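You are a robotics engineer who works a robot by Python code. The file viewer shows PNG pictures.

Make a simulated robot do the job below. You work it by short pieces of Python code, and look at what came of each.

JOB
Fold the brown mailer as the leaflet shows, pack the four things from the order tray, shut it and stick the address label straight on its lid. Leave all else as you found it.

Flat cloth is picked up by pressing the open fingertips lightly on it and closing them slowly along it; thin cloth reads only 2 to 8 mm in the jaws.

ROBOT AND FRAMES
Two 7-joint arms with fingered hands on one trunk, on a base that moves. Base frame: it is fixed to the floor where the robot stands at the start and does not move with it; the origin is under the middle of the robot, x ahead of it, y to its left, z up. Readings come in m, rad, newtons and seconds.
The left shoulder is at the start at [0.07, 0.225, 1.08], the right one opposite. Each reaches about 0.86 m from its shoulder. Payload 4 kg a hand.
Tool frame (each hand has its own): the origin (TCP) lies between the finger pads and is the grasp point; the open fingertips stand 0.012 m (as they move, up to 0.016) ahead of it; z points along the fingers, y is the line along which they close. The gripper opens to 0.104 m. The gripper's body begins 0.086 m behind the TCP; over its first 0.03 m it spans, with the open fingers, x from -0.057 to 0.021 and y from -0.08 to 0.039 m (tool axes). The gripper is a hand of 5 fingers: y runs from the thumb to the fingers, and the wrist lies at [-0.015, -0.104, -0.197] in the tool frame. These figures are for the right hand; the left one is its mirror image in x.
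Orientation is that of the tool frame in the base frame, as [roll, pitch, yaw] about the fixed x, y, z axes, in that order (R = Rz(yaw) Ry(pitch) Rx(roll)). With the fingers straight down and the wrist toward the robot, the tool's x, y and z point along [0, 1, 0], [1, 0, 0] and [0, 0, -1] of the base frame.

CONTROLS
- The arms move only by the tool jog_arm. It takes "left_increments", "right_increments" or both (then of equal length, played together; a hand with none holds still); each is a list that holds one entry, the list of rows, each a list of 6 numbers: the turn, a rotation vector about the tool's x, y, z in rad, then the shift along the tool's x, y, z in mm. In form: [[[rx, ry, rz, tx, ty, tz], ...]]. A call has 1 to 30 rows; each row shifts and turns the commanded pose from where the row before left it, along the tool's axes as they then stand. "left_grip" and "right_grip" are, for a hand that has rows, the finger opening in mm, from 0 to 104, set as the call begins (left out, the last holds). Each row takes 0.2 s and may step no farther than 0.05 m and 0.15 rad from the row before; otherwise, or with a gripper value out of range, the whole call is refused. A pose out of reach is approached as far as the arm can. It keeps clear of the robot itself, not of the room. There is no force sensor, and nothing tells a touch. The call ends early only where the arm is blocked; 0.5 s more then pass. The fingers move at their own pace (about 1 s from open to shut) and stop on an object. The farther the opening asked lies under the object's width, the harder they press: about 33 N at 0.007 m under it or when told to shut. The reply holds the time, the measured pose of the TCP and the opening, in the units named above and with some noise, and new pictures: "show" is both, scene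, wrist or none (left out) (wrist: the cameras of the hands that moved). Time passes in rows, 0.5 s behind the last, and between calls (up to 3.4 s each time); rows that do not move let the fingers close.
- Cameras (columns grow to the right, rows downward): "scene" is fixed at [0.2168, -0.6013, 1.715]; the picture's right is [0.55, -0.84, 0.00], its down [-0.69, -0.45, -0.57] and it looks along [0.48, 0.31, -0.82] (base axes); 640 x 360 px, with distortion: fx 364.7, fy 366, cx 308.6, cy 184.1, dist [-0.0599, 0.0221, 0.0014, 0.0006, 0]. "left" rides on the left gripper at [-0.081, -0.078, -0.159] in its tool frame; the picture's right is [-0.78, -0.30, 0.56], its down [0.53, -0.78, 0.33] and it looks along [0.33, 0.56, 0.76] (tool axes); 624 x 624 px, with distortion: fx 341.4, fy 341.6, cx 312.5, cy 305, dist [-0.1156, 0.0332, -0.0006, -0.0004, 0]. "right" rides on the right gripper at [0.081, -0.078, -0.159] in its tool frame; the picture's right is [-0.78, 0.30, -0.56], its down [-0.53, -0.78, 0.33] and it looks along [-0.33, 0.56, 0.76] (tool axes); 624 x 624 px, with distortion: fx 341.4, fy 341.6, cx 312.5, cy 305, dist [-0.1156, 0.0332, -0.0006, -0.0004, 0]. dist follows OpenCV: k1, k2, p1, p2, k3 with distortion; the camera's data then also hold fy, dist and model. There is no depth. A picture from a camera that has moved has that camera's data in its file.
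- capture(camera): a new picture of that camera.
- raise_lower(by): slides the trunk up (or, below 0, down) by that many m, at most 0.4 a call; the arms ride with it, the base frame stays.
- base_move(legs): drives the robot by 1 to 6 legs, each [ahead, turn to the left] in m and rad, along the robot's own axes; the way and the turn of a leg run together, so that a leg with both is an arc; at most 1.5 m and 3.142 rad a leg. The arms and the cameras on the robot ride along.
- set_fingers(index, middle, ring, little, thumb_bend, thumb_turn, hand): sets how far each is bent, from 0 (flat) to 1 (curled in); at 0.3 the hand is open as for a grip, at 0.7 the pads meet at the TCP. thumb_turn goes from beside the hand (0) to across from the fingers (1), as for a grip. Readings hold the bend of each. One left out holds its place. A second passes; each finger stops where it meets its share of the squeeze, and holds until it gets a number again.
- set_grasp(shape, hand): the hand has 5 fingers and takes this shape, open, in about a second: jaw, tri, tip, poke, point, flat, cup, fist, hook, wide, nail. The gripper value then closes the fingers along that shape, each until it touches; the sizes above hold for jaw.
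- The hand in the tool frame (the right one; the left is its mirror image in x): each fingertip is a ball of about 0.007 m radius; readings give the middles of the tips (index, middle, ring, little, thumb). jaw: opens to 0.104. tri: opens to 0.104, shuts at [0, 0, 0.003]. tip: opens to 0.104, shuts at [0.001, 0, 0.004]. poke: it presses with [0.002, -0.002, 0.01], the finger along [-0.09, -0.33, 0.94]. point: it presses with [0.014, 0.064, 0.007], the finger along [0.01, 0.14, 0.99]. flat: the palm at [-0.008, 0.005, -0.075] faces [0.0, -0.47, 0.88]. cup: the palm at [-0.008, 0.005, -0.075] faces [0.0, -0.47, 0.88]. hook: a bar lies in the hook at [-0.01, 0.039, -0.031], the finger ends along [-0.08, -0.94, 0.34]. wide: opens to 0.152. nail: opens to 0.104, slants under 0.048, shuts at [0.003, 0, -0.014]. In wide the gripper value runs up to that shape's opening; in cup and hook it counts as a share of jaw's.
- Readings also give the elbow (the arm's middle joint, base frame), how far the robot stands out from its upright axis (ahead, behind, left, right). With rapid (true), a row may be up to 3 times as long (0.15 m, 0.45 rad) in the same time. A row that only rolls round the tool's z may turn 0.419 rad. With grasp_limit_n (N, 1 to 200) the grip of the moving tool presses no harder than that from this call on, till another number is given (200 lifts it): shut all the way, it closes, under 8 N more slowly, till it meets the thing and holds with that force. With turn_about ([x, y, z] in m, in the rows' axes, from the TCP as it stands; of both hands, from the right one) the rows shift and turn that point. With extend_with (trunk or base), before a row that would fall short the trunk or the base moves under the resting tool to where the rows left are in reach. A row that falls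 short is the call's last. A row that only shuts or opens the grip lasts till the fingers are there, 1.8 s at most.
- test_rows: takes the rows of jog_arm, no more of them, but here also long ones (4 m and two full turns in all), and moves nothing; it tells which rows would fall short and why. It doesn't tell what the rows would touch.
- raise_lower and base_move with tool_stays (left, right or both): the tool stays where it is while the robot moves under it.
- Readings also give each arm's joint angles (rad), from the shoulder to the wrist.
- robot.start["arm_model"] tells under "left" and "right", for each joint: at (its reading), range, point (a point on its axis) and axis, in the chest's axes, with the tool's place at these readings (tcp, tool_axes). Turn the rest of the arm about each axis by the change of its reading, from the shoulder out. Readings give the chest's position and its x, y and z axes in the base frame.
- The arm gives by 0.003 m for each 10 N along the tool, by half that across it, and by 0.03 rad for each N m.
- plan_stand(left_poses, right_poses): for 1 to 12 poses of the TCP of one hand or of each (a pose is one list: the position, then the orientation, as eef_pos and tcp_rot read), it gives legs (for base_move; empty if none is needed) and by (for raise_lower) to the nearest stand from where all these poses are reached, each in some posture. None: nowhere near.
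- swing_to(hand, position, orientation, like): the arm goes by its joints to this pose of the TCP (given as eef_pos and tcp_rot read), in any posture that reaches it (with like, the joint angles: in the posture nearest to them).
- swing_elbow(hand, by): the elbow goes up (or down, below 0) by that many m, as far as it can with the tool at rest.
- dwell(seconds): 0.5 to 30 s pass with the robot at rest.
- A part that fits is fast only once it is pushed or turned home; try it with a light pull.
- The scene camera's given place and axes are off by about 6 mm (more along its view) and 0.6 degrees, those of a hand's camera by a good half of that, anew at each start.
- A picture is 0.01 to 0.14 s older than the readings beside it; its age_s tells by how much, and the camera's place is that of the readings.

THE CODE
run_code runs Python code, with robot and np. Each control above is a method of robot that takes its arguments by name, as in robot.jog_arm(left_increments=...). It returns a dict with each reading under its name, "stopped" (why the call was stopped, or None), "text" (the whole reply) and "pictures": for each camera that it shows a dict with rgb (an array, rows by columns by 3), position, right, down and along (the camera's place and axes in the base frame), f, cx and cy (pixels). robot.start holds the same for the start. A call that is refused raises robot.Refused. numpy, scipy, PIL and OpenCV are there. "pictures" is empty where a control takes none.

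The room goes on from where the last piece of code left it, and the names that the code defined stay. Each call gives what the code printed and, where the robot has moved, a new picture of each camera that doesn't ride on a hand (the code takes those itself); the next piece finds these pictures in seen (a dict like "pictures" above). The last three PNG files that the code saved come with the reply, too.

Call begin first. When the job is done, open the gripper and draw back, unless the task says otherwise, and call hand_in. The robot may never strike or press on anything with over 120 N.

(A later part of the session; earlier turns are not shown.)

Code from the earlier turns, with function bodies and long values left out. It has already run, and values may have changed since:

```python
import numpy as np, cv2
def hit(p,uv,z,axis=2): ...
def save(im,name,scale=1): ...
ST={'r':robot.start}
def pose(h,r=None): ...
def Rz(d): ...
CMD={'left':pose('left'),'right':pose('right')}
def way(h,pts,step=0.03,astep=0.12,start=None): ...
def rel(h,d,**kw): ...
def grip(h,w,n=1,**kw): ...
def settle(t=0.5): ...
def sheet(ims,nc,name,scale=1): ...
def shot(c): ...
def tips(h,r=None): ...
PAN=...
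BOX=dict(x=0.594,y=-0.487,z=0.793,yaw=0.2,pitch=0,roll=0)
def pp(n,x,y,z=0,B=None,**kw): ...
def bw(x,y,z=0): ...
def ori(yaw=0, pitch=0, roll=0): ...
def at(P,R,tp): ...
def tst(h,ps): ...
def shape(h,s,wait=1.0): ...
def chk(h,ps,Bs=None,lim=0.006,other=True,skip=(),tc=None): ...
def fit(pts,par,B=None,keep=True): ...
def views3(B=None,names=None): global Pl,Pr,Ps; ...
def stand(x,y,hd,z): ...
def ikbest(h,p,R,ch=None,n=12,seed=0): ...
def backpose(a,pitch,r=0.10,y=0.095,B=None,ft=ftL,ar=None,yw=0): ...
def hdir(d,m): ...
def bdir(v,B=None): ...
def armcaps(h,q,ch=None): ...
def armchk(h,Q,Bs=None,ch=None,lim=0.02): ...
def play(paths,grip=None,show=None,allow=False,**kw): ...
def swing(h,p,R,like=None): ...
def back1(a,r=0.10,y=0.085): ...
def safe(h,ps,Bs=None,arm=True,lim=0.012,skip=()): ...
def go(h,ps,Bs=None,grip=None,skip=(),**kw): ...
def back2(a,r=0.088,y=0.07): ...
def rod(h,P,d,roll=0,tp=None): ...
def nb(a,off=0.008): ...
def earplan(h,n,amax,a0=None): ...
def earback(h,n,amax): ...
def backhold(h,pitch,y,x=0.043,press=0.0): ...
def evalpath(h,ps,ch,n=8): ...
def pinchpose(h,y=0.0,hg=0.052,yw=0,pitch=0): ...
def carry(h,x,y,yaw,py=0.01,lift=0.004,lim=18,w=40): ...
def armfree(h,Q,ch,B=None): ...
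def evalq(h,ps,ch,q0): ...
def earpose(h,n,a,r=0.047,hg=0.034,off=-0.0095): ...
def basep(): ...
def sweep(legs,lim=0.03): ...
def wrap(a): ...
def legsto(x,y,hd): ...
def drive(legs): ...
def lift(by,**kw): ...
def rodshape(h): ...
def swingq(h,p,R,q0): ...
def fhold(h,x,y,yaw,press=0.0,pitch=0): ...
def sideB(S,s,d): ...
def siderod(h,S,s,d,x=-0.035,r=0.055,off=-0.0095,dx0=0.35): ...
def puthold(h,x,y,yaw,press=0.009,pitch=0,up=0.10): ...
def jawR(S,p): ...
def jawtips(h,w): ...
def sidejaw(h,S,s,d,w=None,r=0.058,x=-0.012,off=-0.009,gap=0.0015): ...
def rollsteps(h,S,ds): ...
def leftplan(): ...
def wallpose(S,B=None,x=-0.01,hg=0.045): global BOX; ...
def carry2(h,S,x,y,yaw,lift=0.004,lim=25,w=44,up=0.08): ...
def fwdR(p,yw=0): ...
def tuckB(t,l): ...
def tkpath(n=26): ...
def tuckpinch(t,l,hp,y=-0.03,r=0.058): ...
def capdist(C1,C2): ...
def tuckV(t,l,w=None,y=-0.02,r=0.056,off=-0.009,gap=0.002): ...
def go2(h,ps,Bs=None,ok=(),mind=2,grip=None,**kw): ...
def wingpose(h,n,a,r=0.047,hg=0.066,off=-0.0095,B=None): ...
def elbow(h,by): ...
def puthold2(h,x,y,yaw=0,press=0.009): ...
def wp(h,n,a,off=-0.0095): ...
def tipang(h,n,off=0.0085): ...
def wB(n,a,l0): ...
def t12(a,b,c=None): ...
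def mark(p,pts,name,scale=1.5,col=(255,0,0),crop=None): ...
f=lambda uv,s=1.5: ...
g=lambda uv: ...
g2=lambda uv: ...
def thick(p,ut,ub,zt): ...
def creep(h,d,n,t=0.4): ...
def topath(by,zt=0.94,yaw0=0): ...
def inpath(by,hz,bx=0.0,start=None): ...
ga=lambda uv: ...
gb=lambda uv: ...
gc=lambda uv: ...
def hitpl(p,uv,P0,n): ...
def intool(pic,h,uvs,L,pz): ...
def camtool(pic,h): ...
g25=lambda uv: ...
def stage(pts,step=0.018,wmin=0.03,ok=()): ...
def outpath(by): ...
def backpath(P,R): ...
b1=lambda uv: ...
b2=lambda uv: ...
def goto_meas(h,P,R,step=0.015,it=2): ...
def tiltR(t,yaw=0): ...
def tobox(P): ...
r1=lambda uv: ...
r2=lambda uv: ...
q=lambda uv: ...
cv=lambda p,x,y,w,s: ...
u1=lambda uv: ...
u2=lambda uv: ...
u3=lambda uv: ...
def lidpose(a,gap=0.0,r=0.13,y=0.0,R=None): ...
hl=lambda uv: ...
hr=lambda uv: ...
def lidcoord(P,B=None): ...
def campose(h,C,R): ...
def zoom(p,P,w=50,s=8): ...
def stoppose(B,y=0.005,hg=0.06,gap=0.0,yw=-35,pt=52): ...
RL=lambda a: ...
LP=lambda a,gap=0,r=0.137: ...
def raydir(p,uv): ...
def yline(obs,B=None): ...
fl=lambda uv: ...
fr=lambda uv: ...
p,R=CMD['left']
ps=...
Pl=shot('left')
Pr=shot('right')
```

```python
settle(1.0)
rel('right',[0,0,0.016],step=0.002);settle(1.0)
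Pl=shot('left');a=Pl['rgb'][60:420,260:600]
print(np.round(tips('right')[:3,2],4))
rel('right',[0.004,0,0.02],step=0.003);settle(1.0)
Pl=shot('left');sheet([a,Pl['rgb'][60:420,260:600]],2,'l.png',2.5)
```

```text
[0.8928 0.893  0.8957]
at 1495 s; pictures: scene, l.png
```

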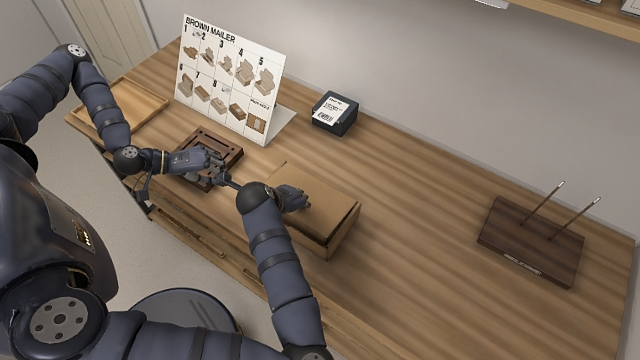

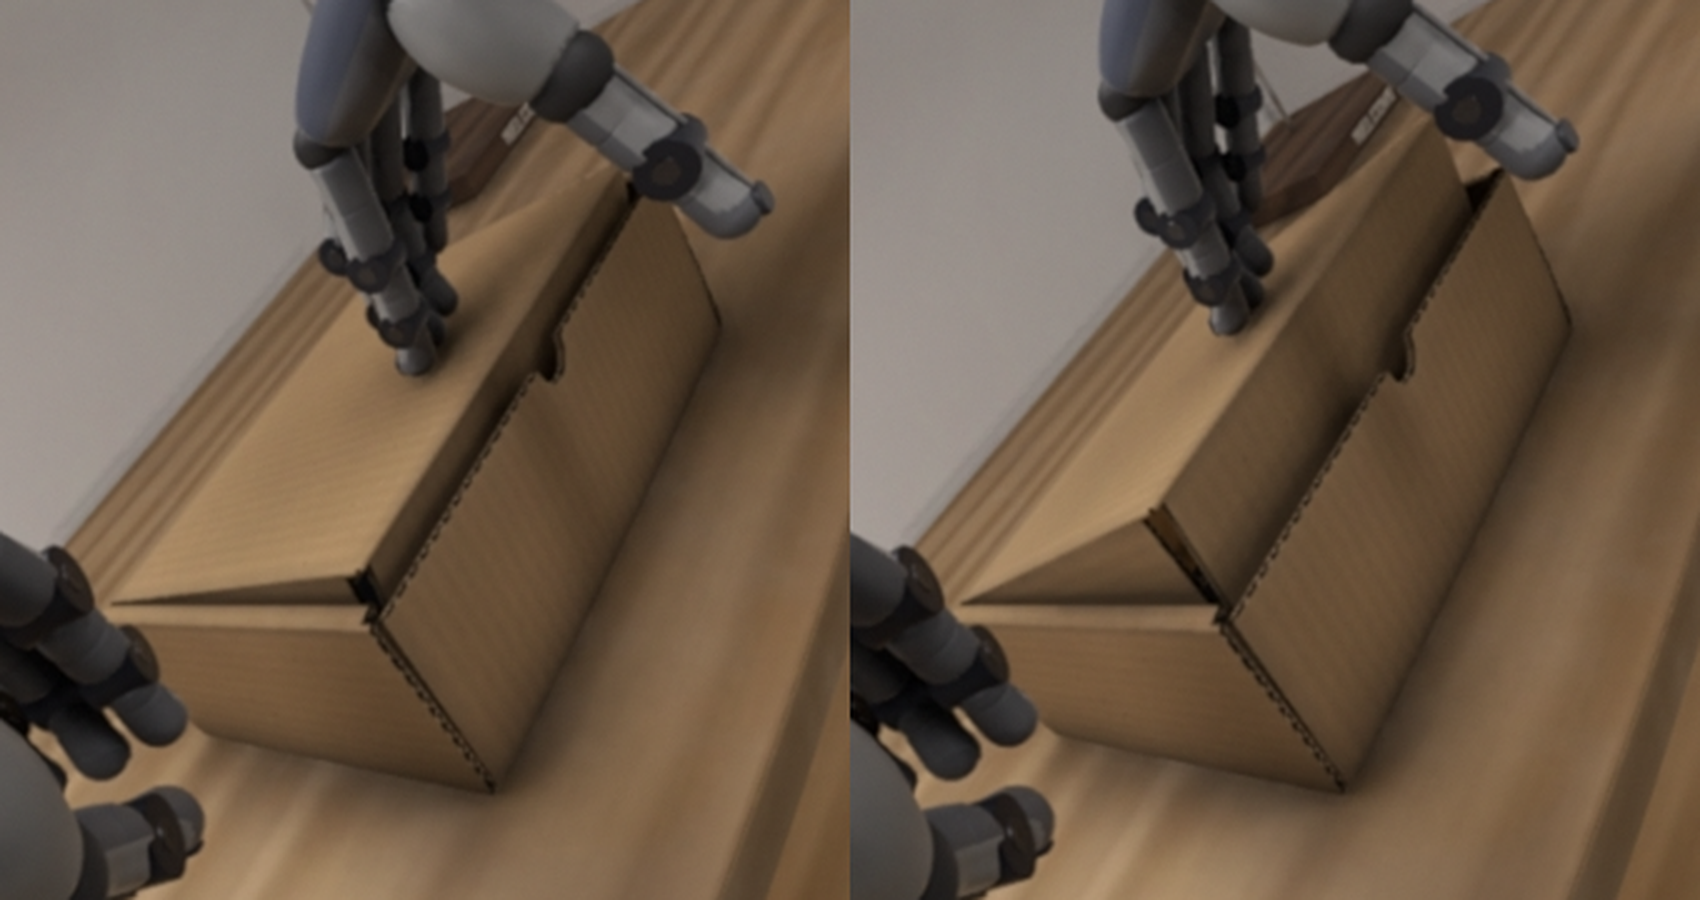

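```python
play({'right':[LP(a,r=0.131) for a in np.arange(78,52,-2)]});settle(1.5)
BOX['lid']=66;views3(BOX,None)
```

```text
at 1499 s; pictures: scene, hands.png, scn.png
```

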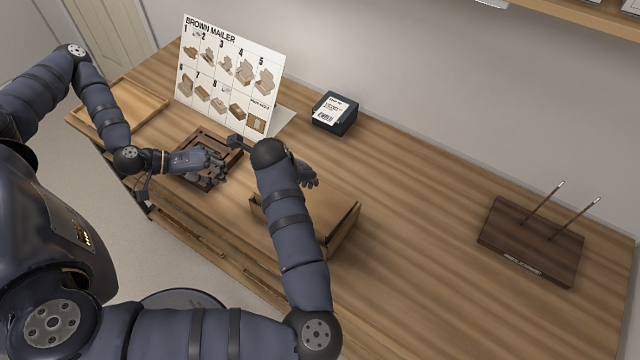

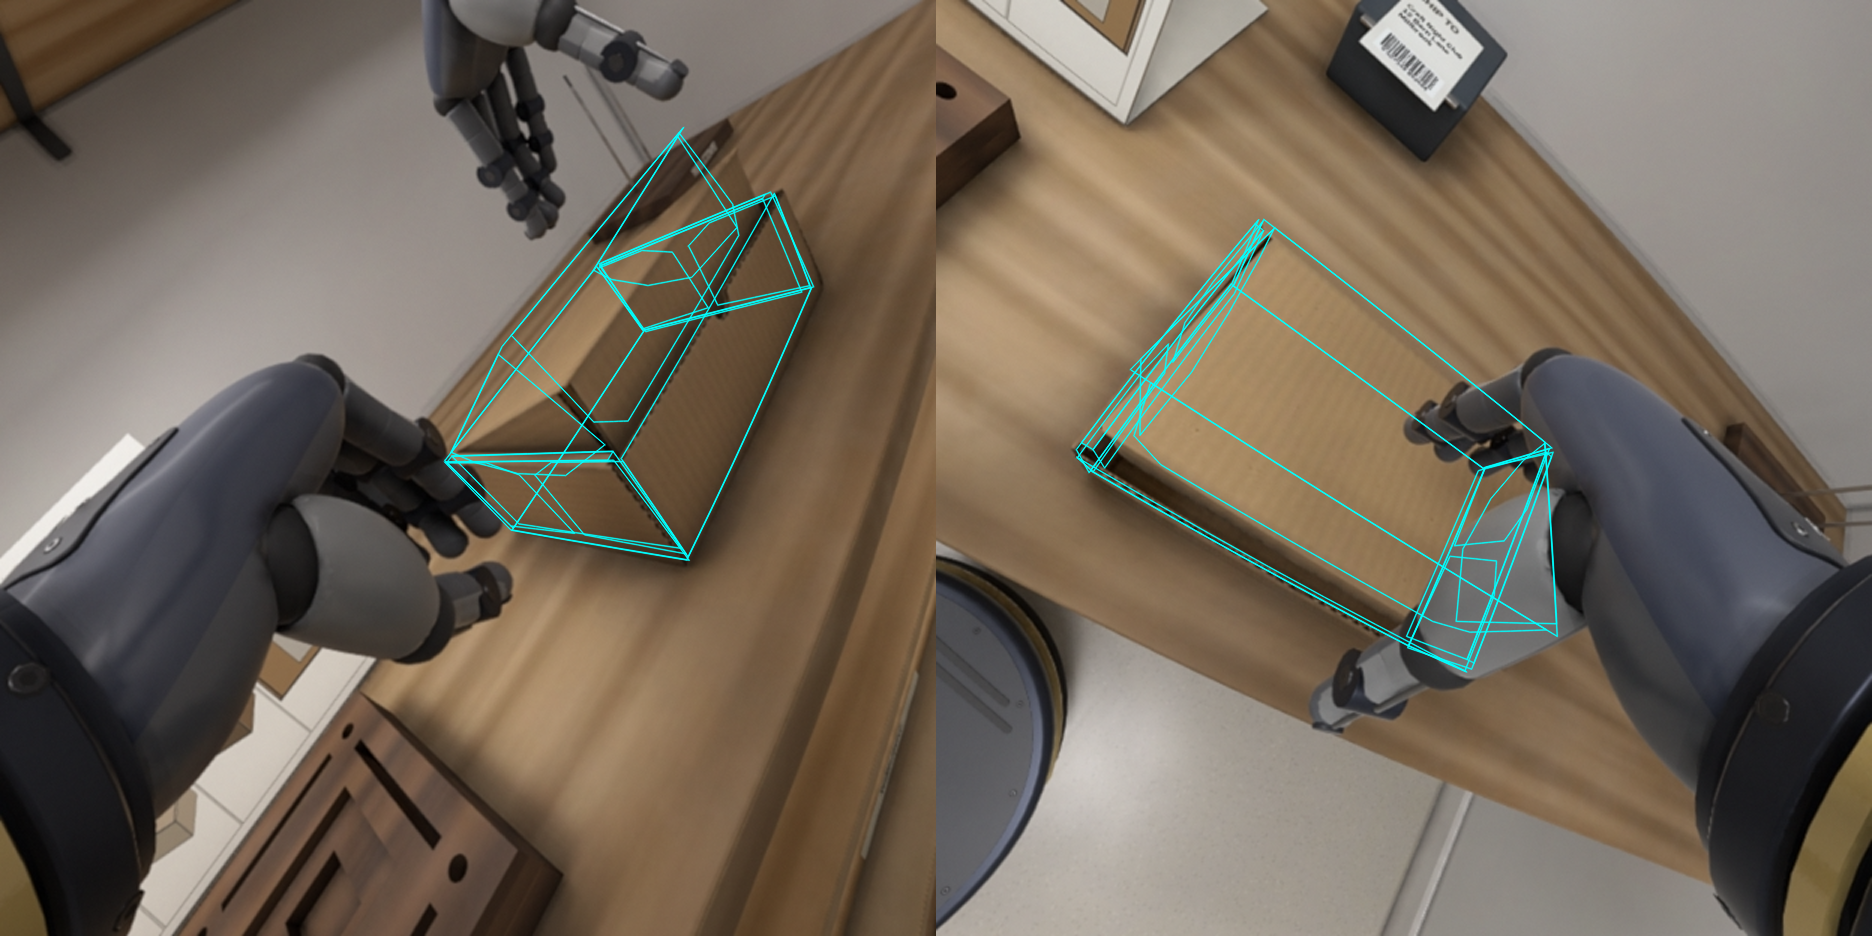

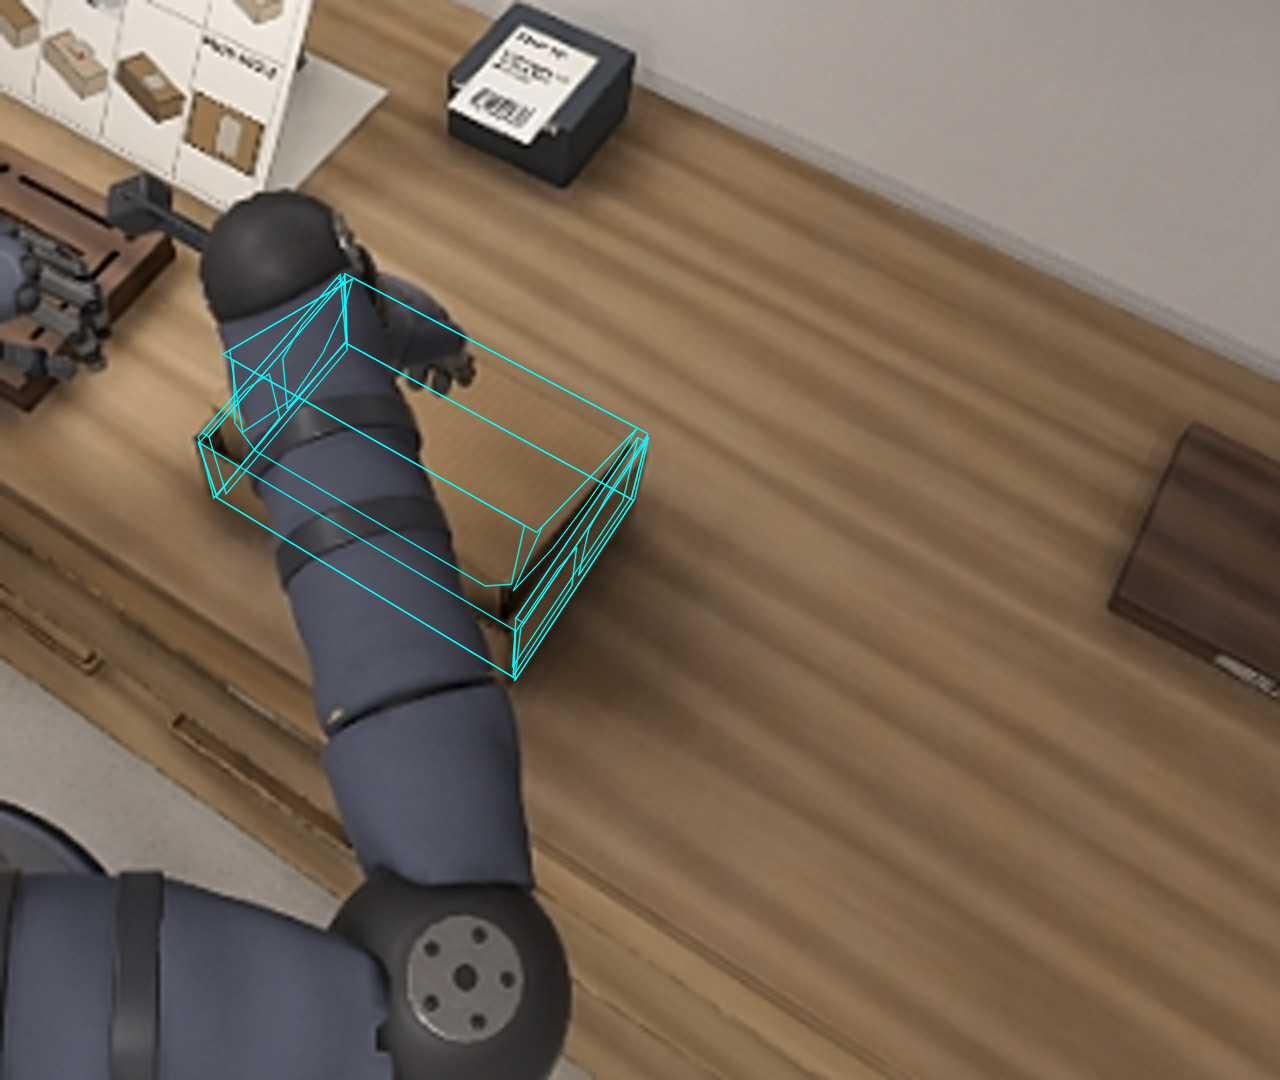

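```python
a0=Pl['rgb'][60:420,260:600]
play({'right':[LP(a,r=0.146) for a in np.arange(60,93,3)]+[LP(a,r=0.146) for a in (92,93,94,95,96,96.5)]});settle(1.0)
print(np.round((pose('right')[0]-CMD['right'][0])*1000,1),np.round(tips('right')[:3,2],4))
settle(30)
print(np.round((pose('right')[0]-CMD['right'][0])*1000,1),np.round(tips('right')[:3,2],4))
a1=shot('left')['rgb'][60:420,260:600]
play({'right':[LP(a,r=0.146) for a in np.arange(95,66,-1.5)]});settle(1.5)
Pl=shot('left');sheet([a0,a1,Pl['rgb'][60:420,260:600]],3,'l.png',1.8)
```

```text
right at [ 0.5284 -0.3035  0.8902] err mm [ 0.3 -0.5  5.3] deg [-0.3 -1.4  0.1] w 0.1004
[ 0.3 -0.6  5.4] [0.8832 0.8829 0.8865]
[ 1.1 -0.6  0.1] [0.8764 0.876  0.8794]
at 1540 s; pictures: scene, l.png
```

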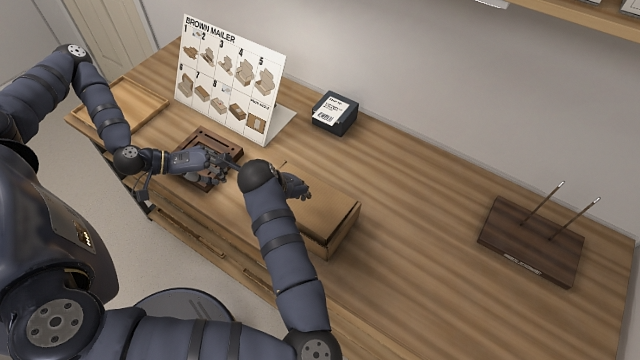

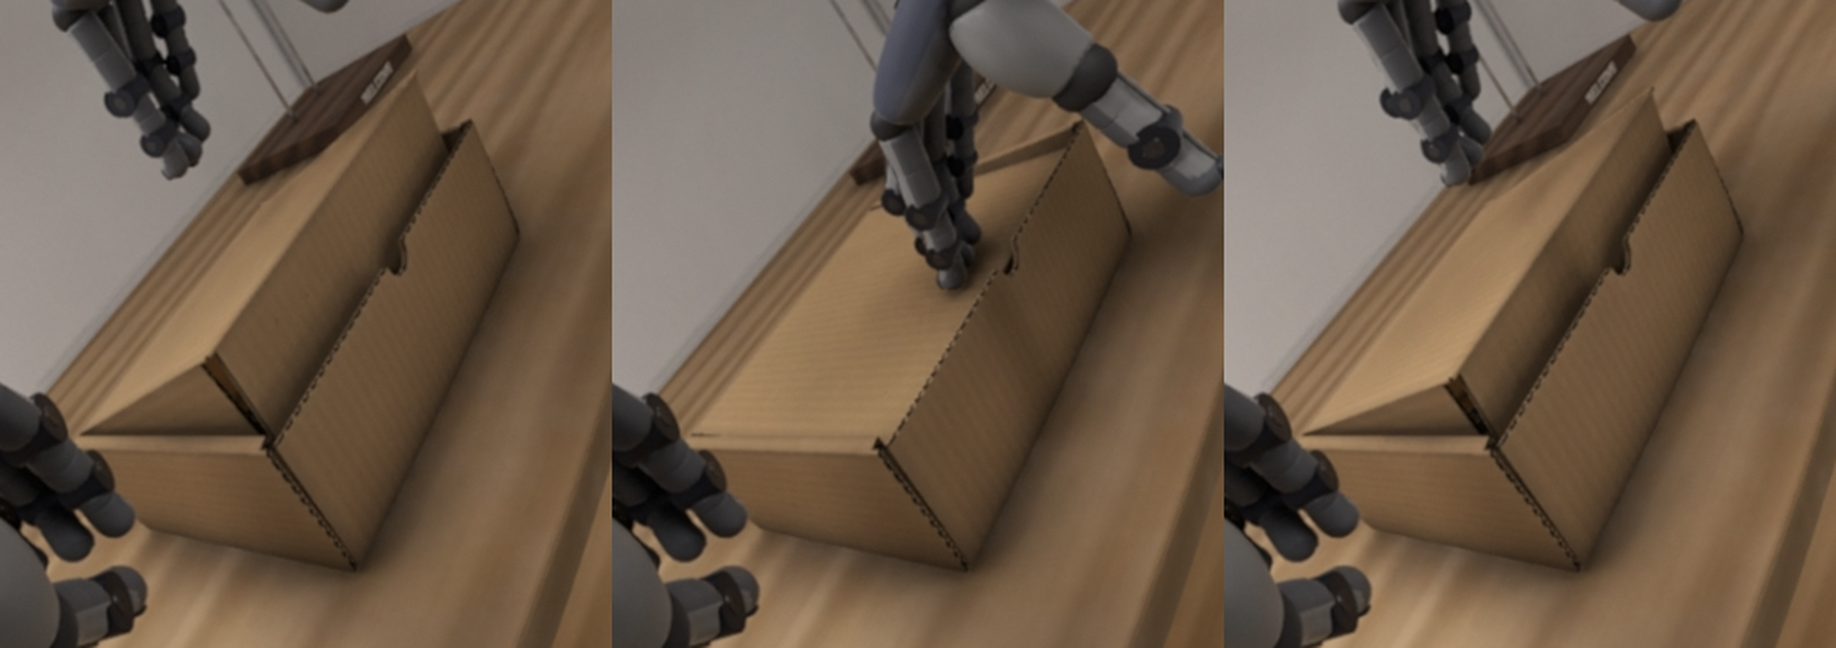

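```python
BOX.update(lid=83,front=86)
go2('right',way('right',[(CMD['right'][0]+[-0.02,-0.05,0.04],ori(0,0)),(np.array([0.52,-0.52,1.0]),ori(10,20))],astep=0.1),ok=('lid',));settle(0.5)
go2('left',way('left',[(np.array([0.60,-0.12,0.96]),ori(-15,10))],astep=0.1));settle(0.5)
shape('left','tip');grip('left',66);settle(1.0)
print(np.round(ST['r']['left_fingertips'],4).tolist())
views3(BOX,None)
```

```text
right near: {}
right every row is in reach
left near: {}
left every row is in reach
[[0.0008, 0.0403, 0.0041], [0.0095, -0.0038, -0.0471], [0.0252, -0.0071, -0.0552], [0.0358, -0.0085, -0.0616], [0.0006, -0.0411, 0.0034]]
at 1550 s; pictures: scene, hands.png, scn.png
```

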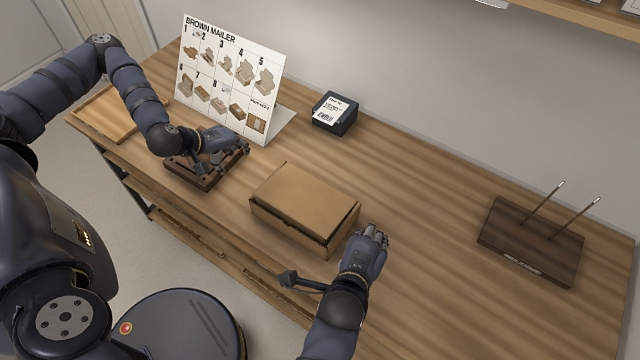

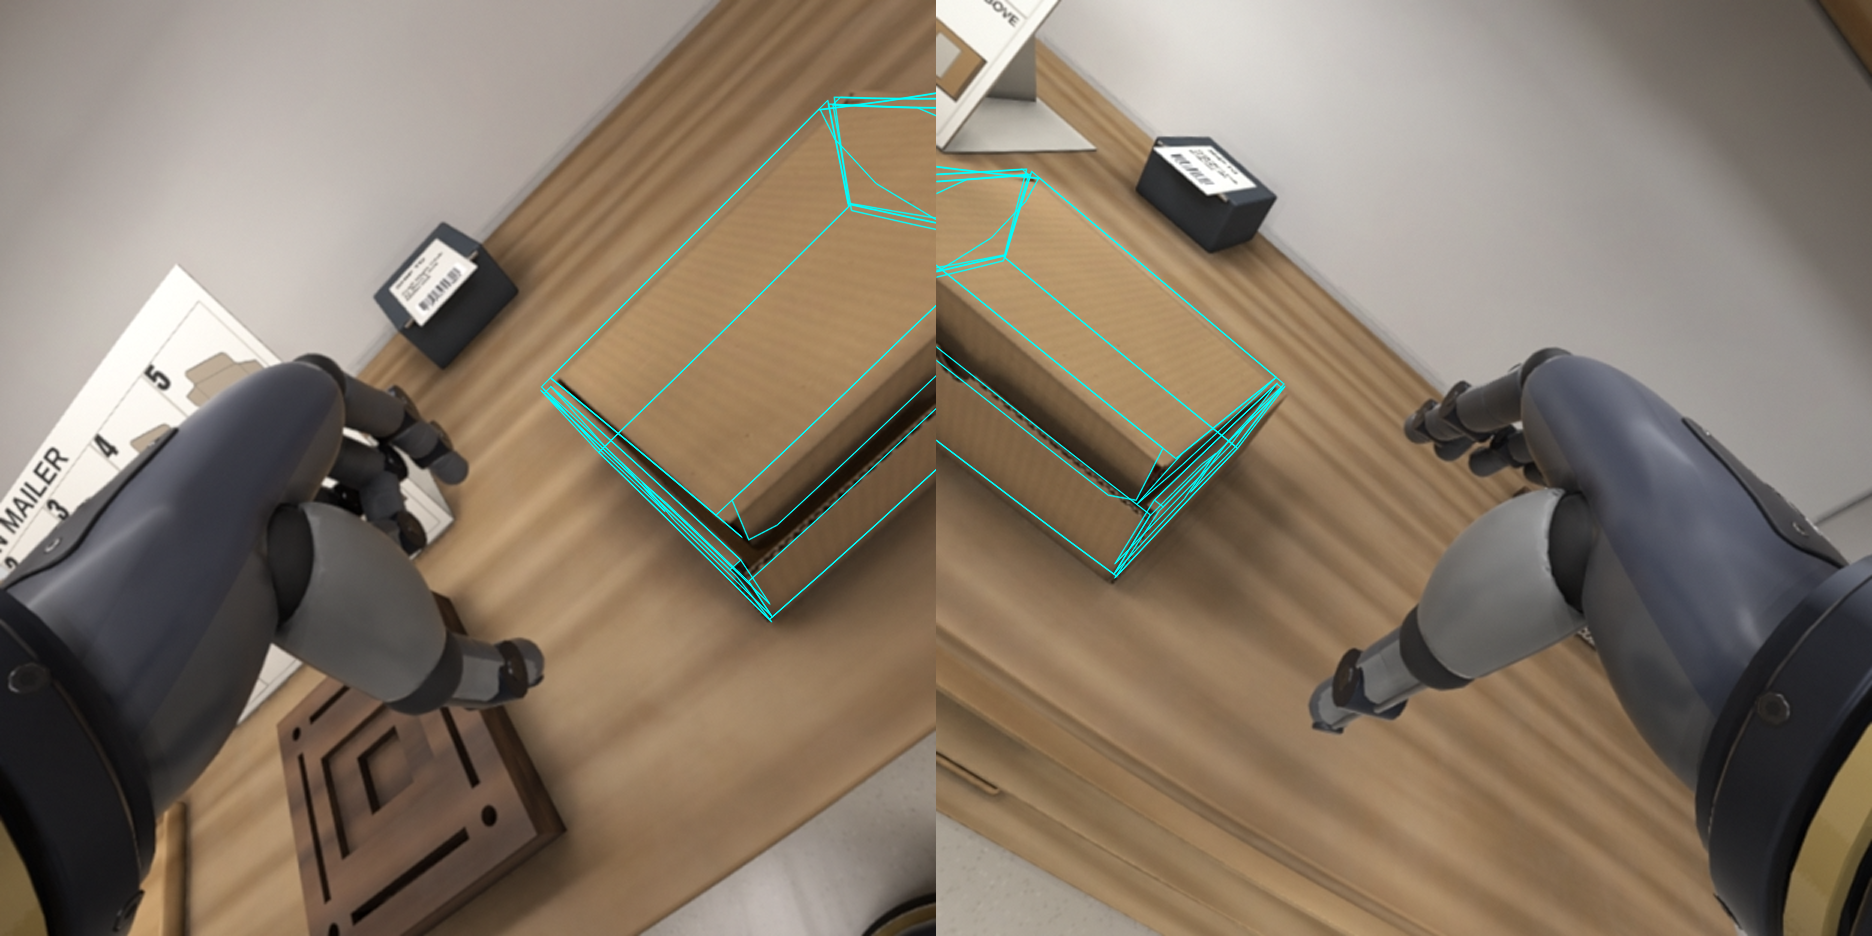

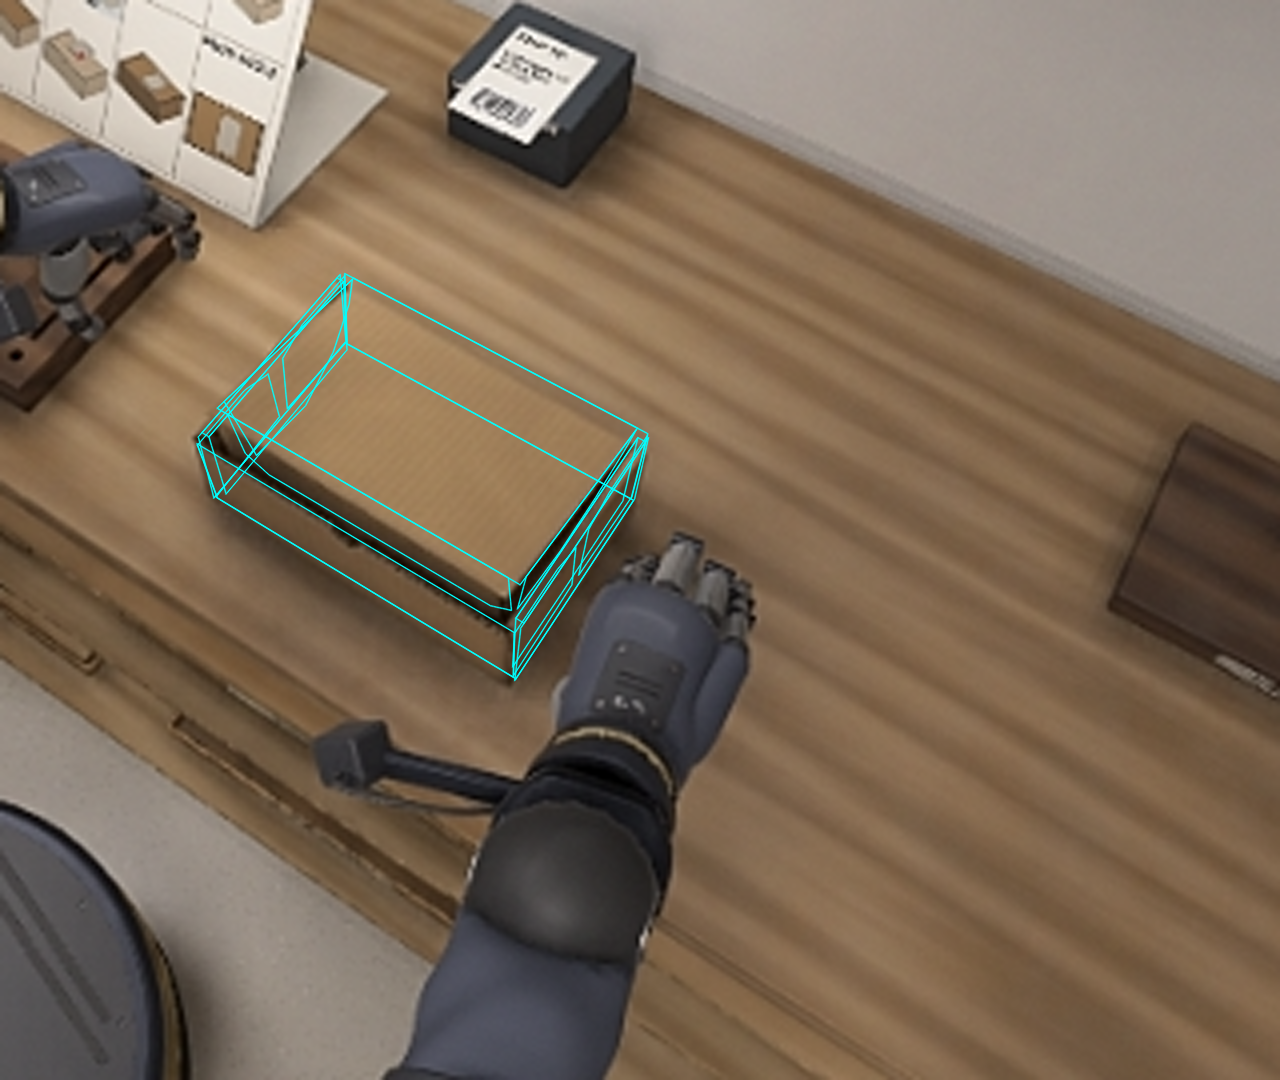

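```python
print(PAN['wL'],PAN['sL'],PAN['bL'],PAN['iL'])
PAN['lid']=('back',(0.1645,0),(0,-1),[(0.1645,-0.1175),(0.326,-0.1175),(0.326,0.1175),(0.1645,0.1175)])
PAN['tuck']=('lid',(0.326,0),(0,-1),[(0.326,-0.109),(0.386,-0.109),(0.4035,-0.092),(0.4035,0.092),(0.386,0.109),(0.326,0.109)])
save(Pl['rgb'][230:440,340:580],'l.png',5);save(Pr['rgb'][200:410,60:300],'s.png',5)
```

```text
('lid', (0, 0.1175), (1, 0), [(0.166, 0.1175), (0.172, 0.137), (0.195, 0.167), (0.232, 0.191), (0.291, 0.191), (0.315, 0.1175)]) ('floor', (0, 0.1275), (1, 0), [(-0.083, 0.1275), (-0.083, 0.211), (0.083, 0.211), (0.083, 0.1275)]) ('sL', (0, 0.211), (1, 0), [(-0.079, 0.211), (-0.079, 0.217), (0.079, 0.217), (0.079, 0.211)]) ('bL', (0, 0.217), (1, 0), [(-0.079, 0.217), (-0.076, 0.299), (0.076, 0.299), (0.079, 0.217)])
at 1550 s; pictures: l.png, s.png
```

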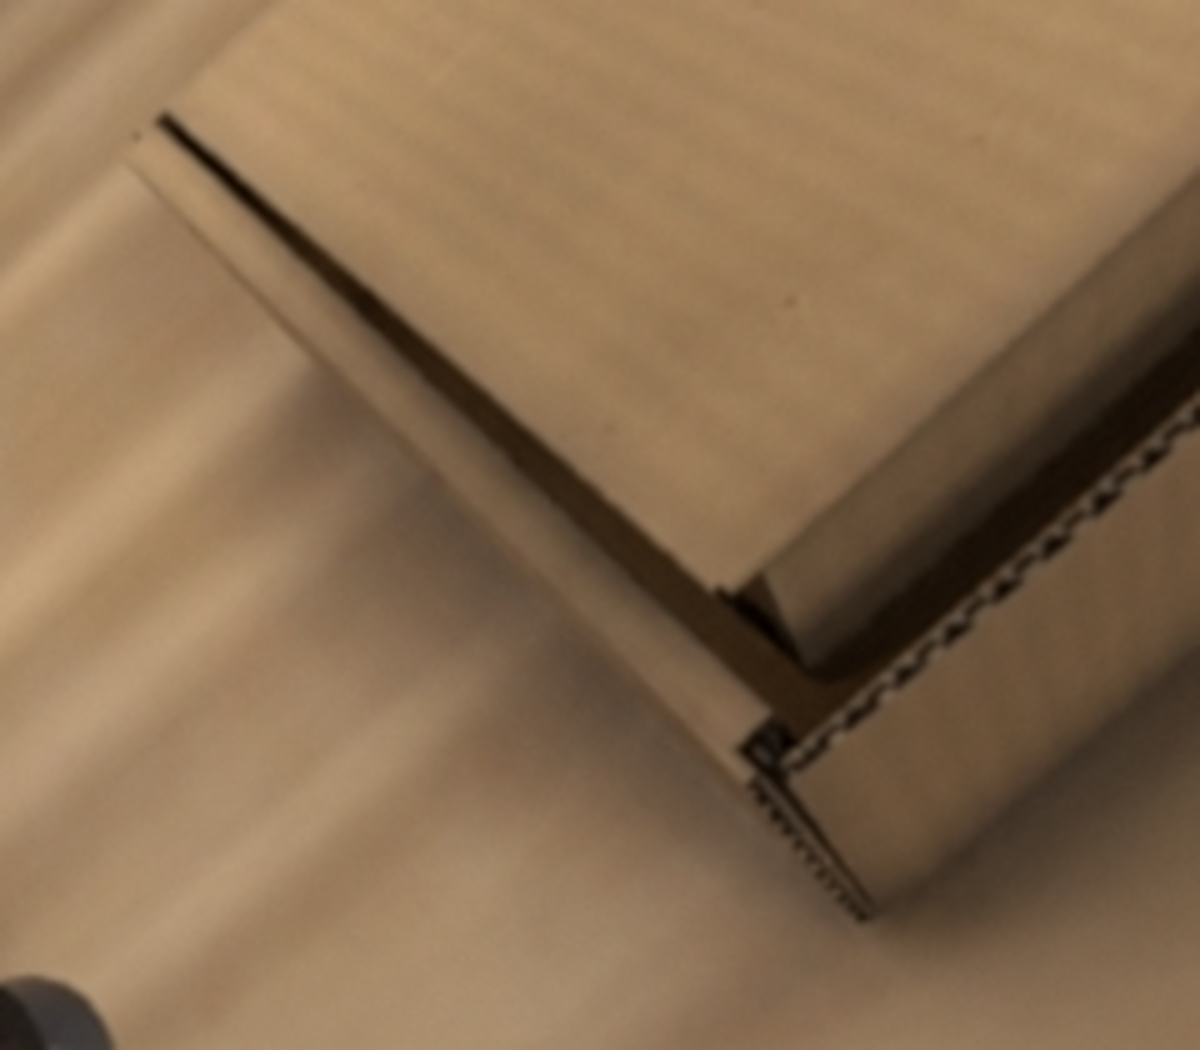

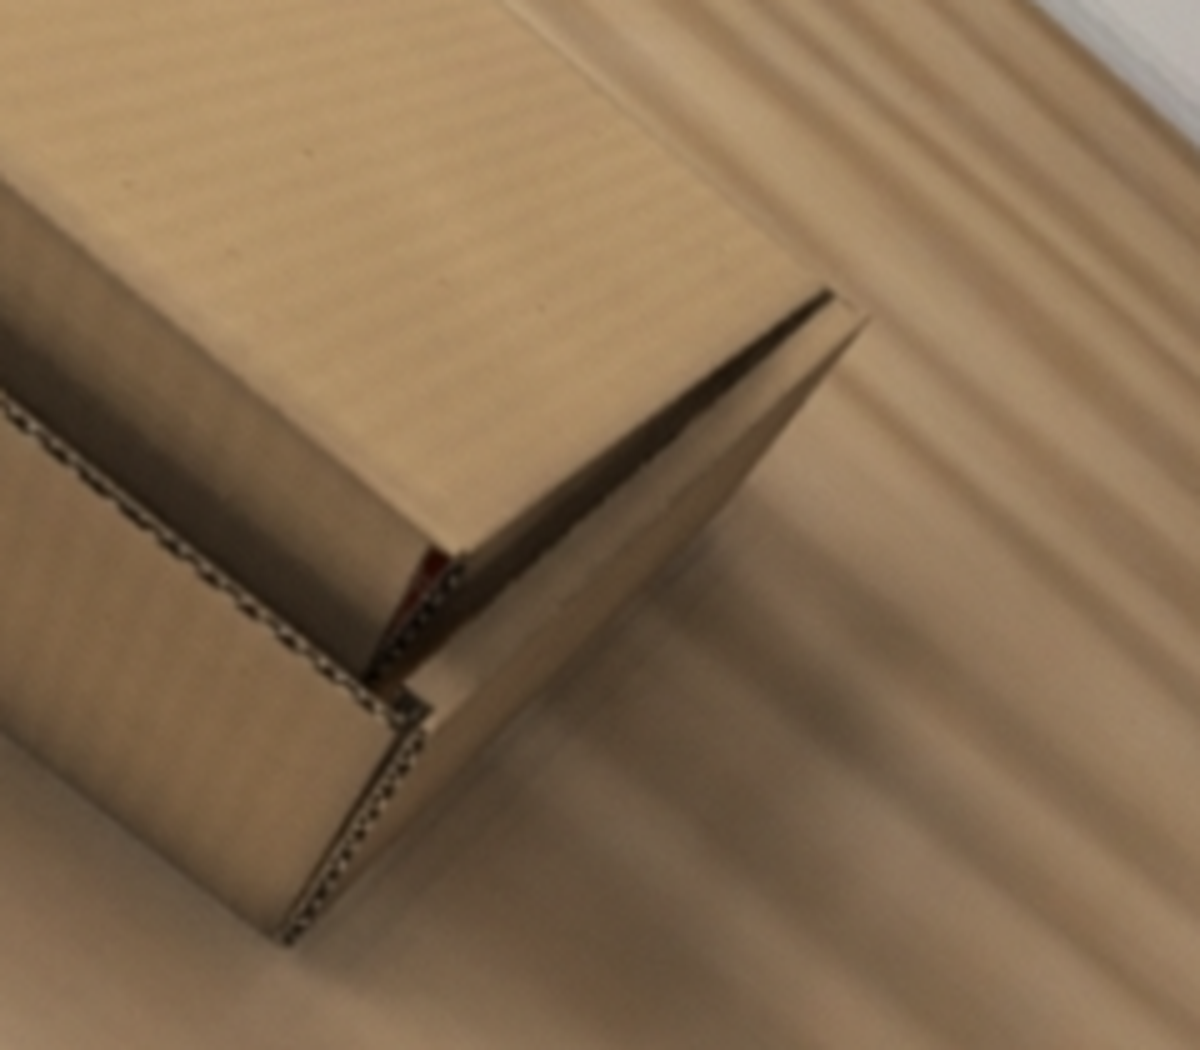

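```python
def H_(uv,side,off,s): return tuple(((np.array(uv)+.5)/s-.5+off+.5)*1.5-.5+([936,0] if side=='r' else [0,0]))
hl=lambda uv:H_(uv,'l',[340,230],5);hr=lambda uv:H_(uv,'r',[60,200],5)
fit([('h',hl((865,922)),'sL',(-0.0845,0.1265)),('h',hl((748,785)),'sL',(-0.0845,0.211)),('h',hl((125,158)),'sL',(0.0835,0.211)),('h',hl((720,595)),'lid',(0.326,0.1165)),('h',hl((788,772)),'front',(-0.1645,0.1245)),
     ('h',hr((288,945)),'sR',(-0.0845,-0.1265)),('h',hr((425,735)),'sR',(-0.0845,-0.211)),('h',hr((870,315)),'sR',(0.0835,-0.211)),('h',hr((460,555)),'lid',(0.326,-0.1165)),('h',hr((400,725)),'front',(-0.1645,-0.1245))],['x','y','yaw','lid','front'],BOX,True)
zl=lambda uv:(np.array(uv)+.5)/5-.5+[340,230]
for u in ((770,712),(738,750),(160,125),(128,160)): print(np.round(tobox(hit(Pl,zl(u),0.793+0.0845)),4))
```

```text
{'x': 0.6438, 'y': -0.3124, 'yaw': -1.1, 'lid': 84.5, 'front': 86.4} res [1.7 2.8 5.3 1.2 0.2 2.1 2.7 2.9 1.3 1. ]
[-0.0802  0.121   0.0845]
[-0.0812  0.127   0.0845]
[0.0748 0.1196 0.0845]
[0.074  0.1284 0.0845]
at 1550 s; pictures: none, as the robot has not moved
```

```python
def Rx(a):
    a=np.radians(a);return np.array([[1,0,0],[0,np.cos(a),-np.sin(a)],[0,np.sin(a),np.cos(a)]])
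RH=Rz(BOX['yaw'])@Rx(-22)@ori(0,0);print(np.round(RH[:,2],2))
def rimpose(dz): return at(bw(-0.02,0.1255,0.0915+dz),RH,np.array([0.0007,0,0.0038]))
ps=way('left',[rimpose(0.04),rimpose(0.012)],astep=0.1,step=0.02)
go2('left',ps,ok=('lid','wL','bL','sL','iL'));settle(0.5)
goto_meas('left',*rimpose(0.008),it=1)
print([np.round(tobox(t),4) for t in tips('left')[[0,4]]])
chk('left',[rimpose(0)]*5,[dict(BOX,lid=a) for a in (84,60,40,20,0)],lim=0.012)
Pl=shot('left');save(Pl['rgb'][230:520,220:510],'l.png',3.5)
```

```text
[-0.01 -0.37 -0.93]
left near: {'lid': ('t2', 0, 6), 'wL': ('t2', 0, 6), 'sL': ('f02', 12, 6), 'bL': ('f02', 12, 6)}
left every row is in reach
err [ 1.  -0.1  0.8]
[array([0.0189, 0.125 , 0.1008]), array([-0.062 ,  0.1246,  0.1014])]
left near: {'lid': ('f02', 0, 0), 'tuck': ('t1', 8, 1), 'eFL': ('t2', 3, 0), 'eBL': ('f02', 7, 0), 'wL': ('f02', 0, 0), 'sL': ('f02', 0, 0), 'bL': ('f02', 0, 0), 'iL': ('t2', 1, 0)}
at 1555 s; pictures: scene, l.png
```

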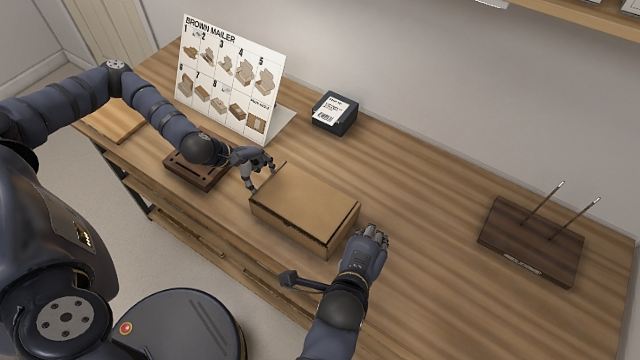

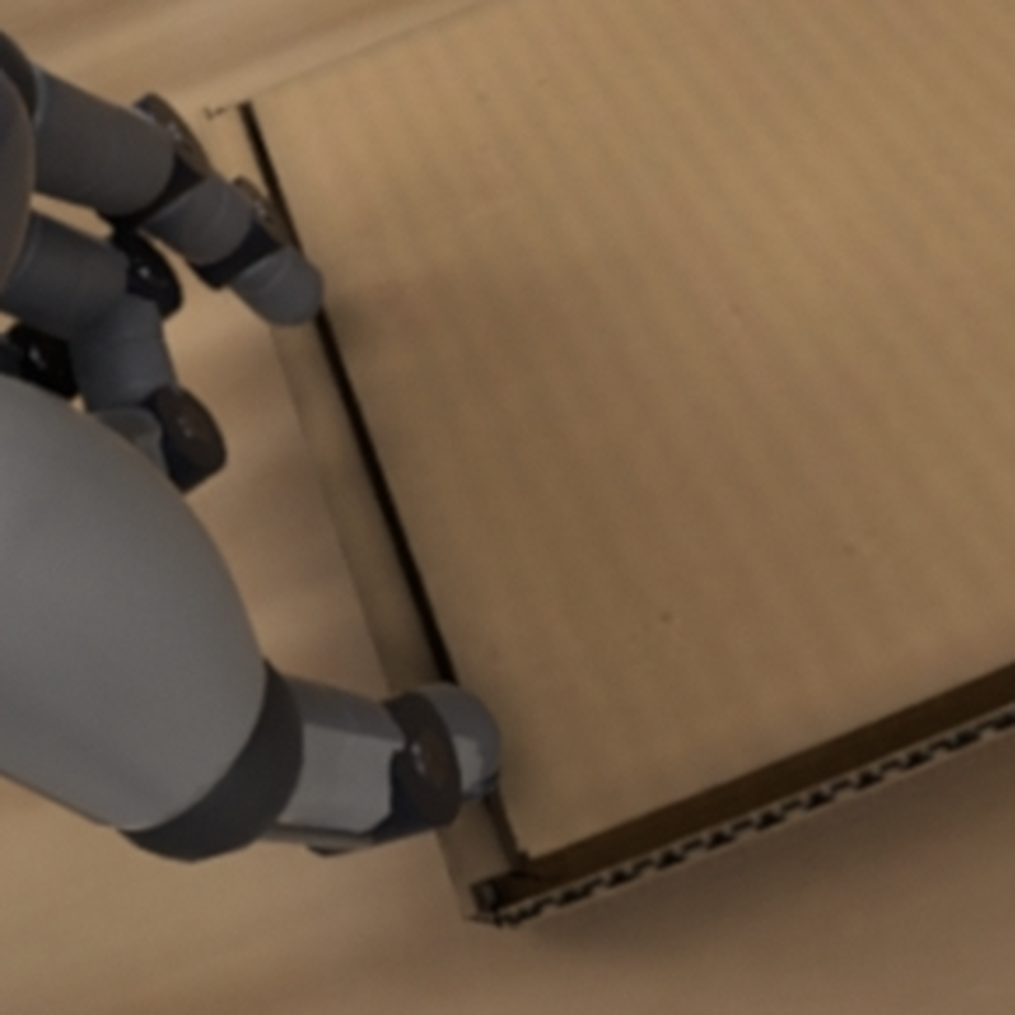

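```python
z2=lambda uv:(np.array(uv)+.5)/3.5-.5+[220,230]
for n,u,hh in (('outer',(440,835),0.0835),('outer',(272,335),0.0835),('inner',(485,805),0.0845),('inner',(318,320),0.0845),('lid',(520,855),0.108),('lid',(325,315),0.094)): print(n,np.round(tobox(hit(Pl,z2(u),0.793+hh)),4))
creep('left',[0,0.0012,-0.005],1);creep('left',[0,0,-0.002],4)
print([np.round(tobox(t),4) for t in tips('left')[[0,4]]])
Pl=shot('left');save(Pl['rgb'][230:520,220:510],'l.png',3.5)
```

```text
outer [-0.0727  0.1297  0.0835]
outer [0.0203 0.1291 0.0835]
inner [-0.0711  0.1217  0.0845]
inner [0.019  0.1198 0.0845]
lid [-0.0816  0.1181  0.108 ]
lid [0.0137 0.1178 0.094 ]
   cmd [ 0.6273 -0.1847  0.8921] err [-0.9  0.1 -0.4] tipz [0.8877 0.9318 0.9334 0.9354 0.8883]
   cmd [ 0.6273 -0.1847  0.8901] err [-2.5 -0.7  0.4] tipz [0.8865 0.9306 0.9322 0.9342 0.8875]
   cmd [ 0.6273 -0.1847  0.8881] err [-2.3 -1.5  0.8] tipz [0.8849 0.929  0.9306 0.9326 0.8866]
left at [ 0.6248 -0.1844  0.8885] err mm [-2.5  0.3  2.4] deg [-0.1  0.2  0.1] w 0.0661
   cmd [ 0.6273 -0.1847  0.8861] err [-3.   0.1  2.4] tipz [0.8845 0.9304 0.9321 0.9343 0.8861]
left at [ 0.6261 -0.1859  0.888 ] err mm [-1.2 -1.2  3.9] deg [-0.2  0.1  0.2] w 0.0695
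   cmd [ 0.6273 -0.1847  0.8841] err [-1.3 -0.6  3.7] tipz [0.8838 0.9277 0.9291 0.9308 0.8865]
[array([0.0201, 0.1249, 0.0908]), array([-0.0642,  0.1252,  0.0935])]
at 1562 s; pictures: scene, l.png
```

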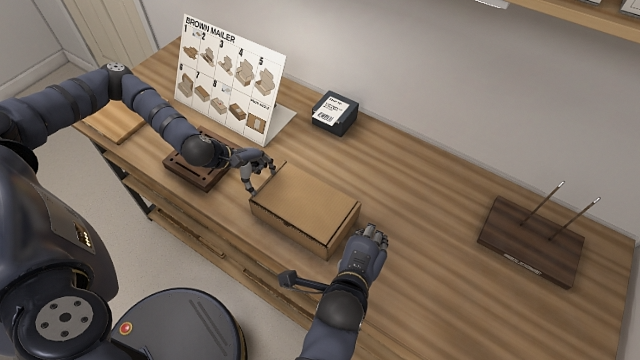

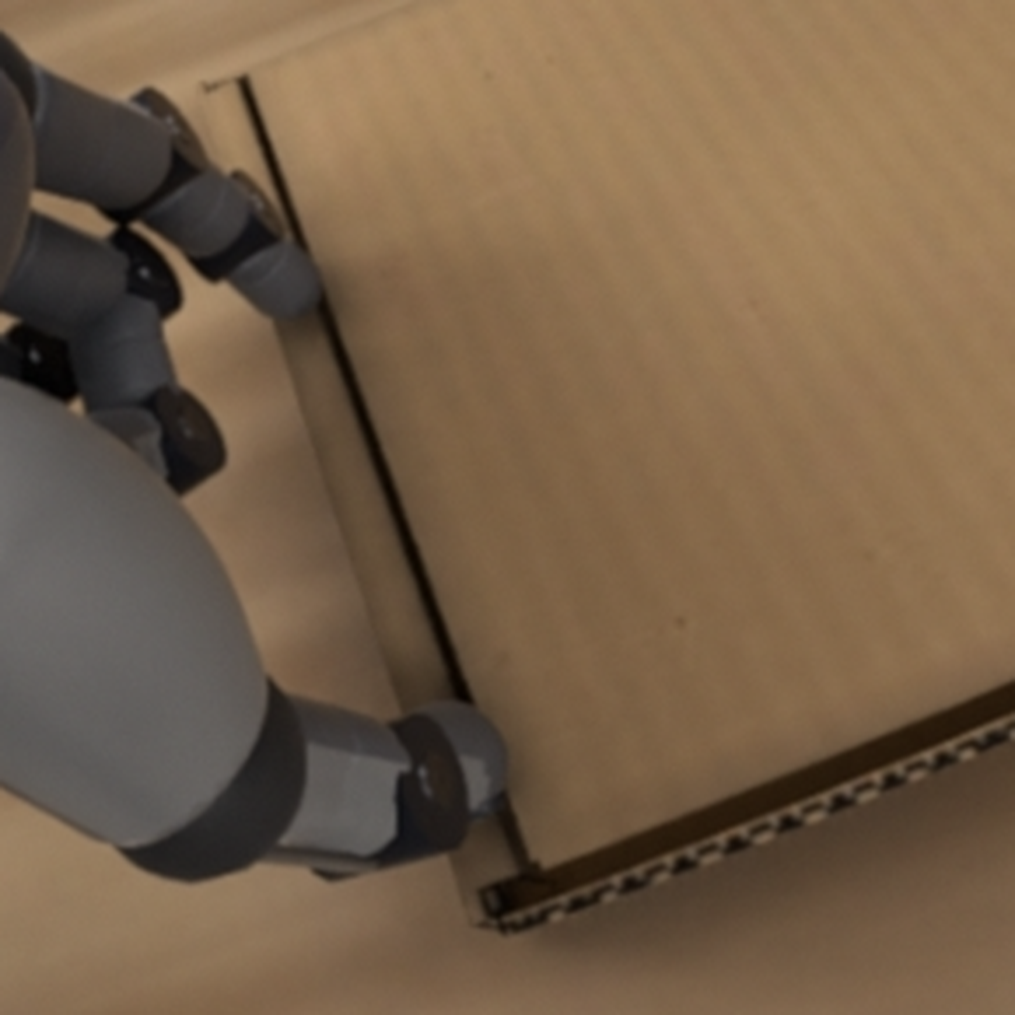

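```python
TH=np.array(ST['r']['right_fingertips'])[4];print(TH)
def thumbpose(a,t=108,d=0.018,z=-0.0085,pt=55,y=0.0,yw=0):
    B=dict(BOX,lid=a,tuck=t);return at(pp('tuck',0.326+d,y,z,B),Rz(BOX['yaw'])@ori(yw,pt),TH)
p,R=thumbpose(84.5,z=-0.03)
ps=way('right',[(p+[-0.03,-0.08,0.04],R),(p+[-0.01,0,0.015],R),(p,R)],astep=0.1,step=0.025)
print(np.round(p,3));w=safe('right',ps)
As=np.arange(84,40,-3);arc=[thumbpose(a,z=-0.0055) for a in As]
tst('right',ps+arc);chk('right',arc,[dict(BOX,lid=a) for a in As],lim=0.015)
```

```text
[ 0.0001 -0.0577  0.0023]
[ 0.575 -0.311  0.926]
right near: {'front': ('t2', 5, 11)}
right every row is in reach
right every row is in reach
right near: {'front': ('t2', 4, 0), 'lid': ('t2', 7, 0), 'tuck': ('t2', -3, 0)}
at 1562 s; pictures: scene
```

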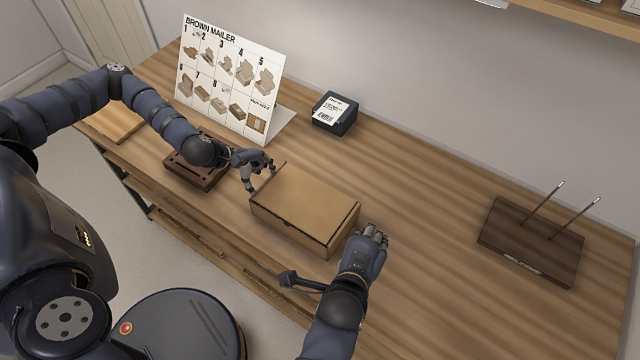

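```python
BOX.update(back=89.5,lid=82)
print(np.round(tobox(pp('lid',0.326,0,0)),4))
p,R=thumbpose(82,d=0.016,z=-0.03)
ps=way('right',[(p+[-0.03,-0.08,0.045],R),(p+[-0.01,0,0.02],R),(p+[0,0,0.006],R)],astep=0.1,step=0.025)
go2('right',ps);settle(0.5)
goto_meas('right',*thumbpose(82,d=0.015,z=-0.015),step=0.005,it=1)
print(np.round(tobox(tips('right')[4]),4))
Pl=shot('left');Pr=shot('right');sheet([Pl,Pr],2,'l.png',1.5)
```

```text
[-0.0775  0.      0.1069]
right near: {'front': ('t2', 12, 11)}
right every row is in reach
err [ 0.1  2.  -0. ]
[-0.0893  0.0009  0.0912]
at 1569 s; pictures: scene, l.png
```

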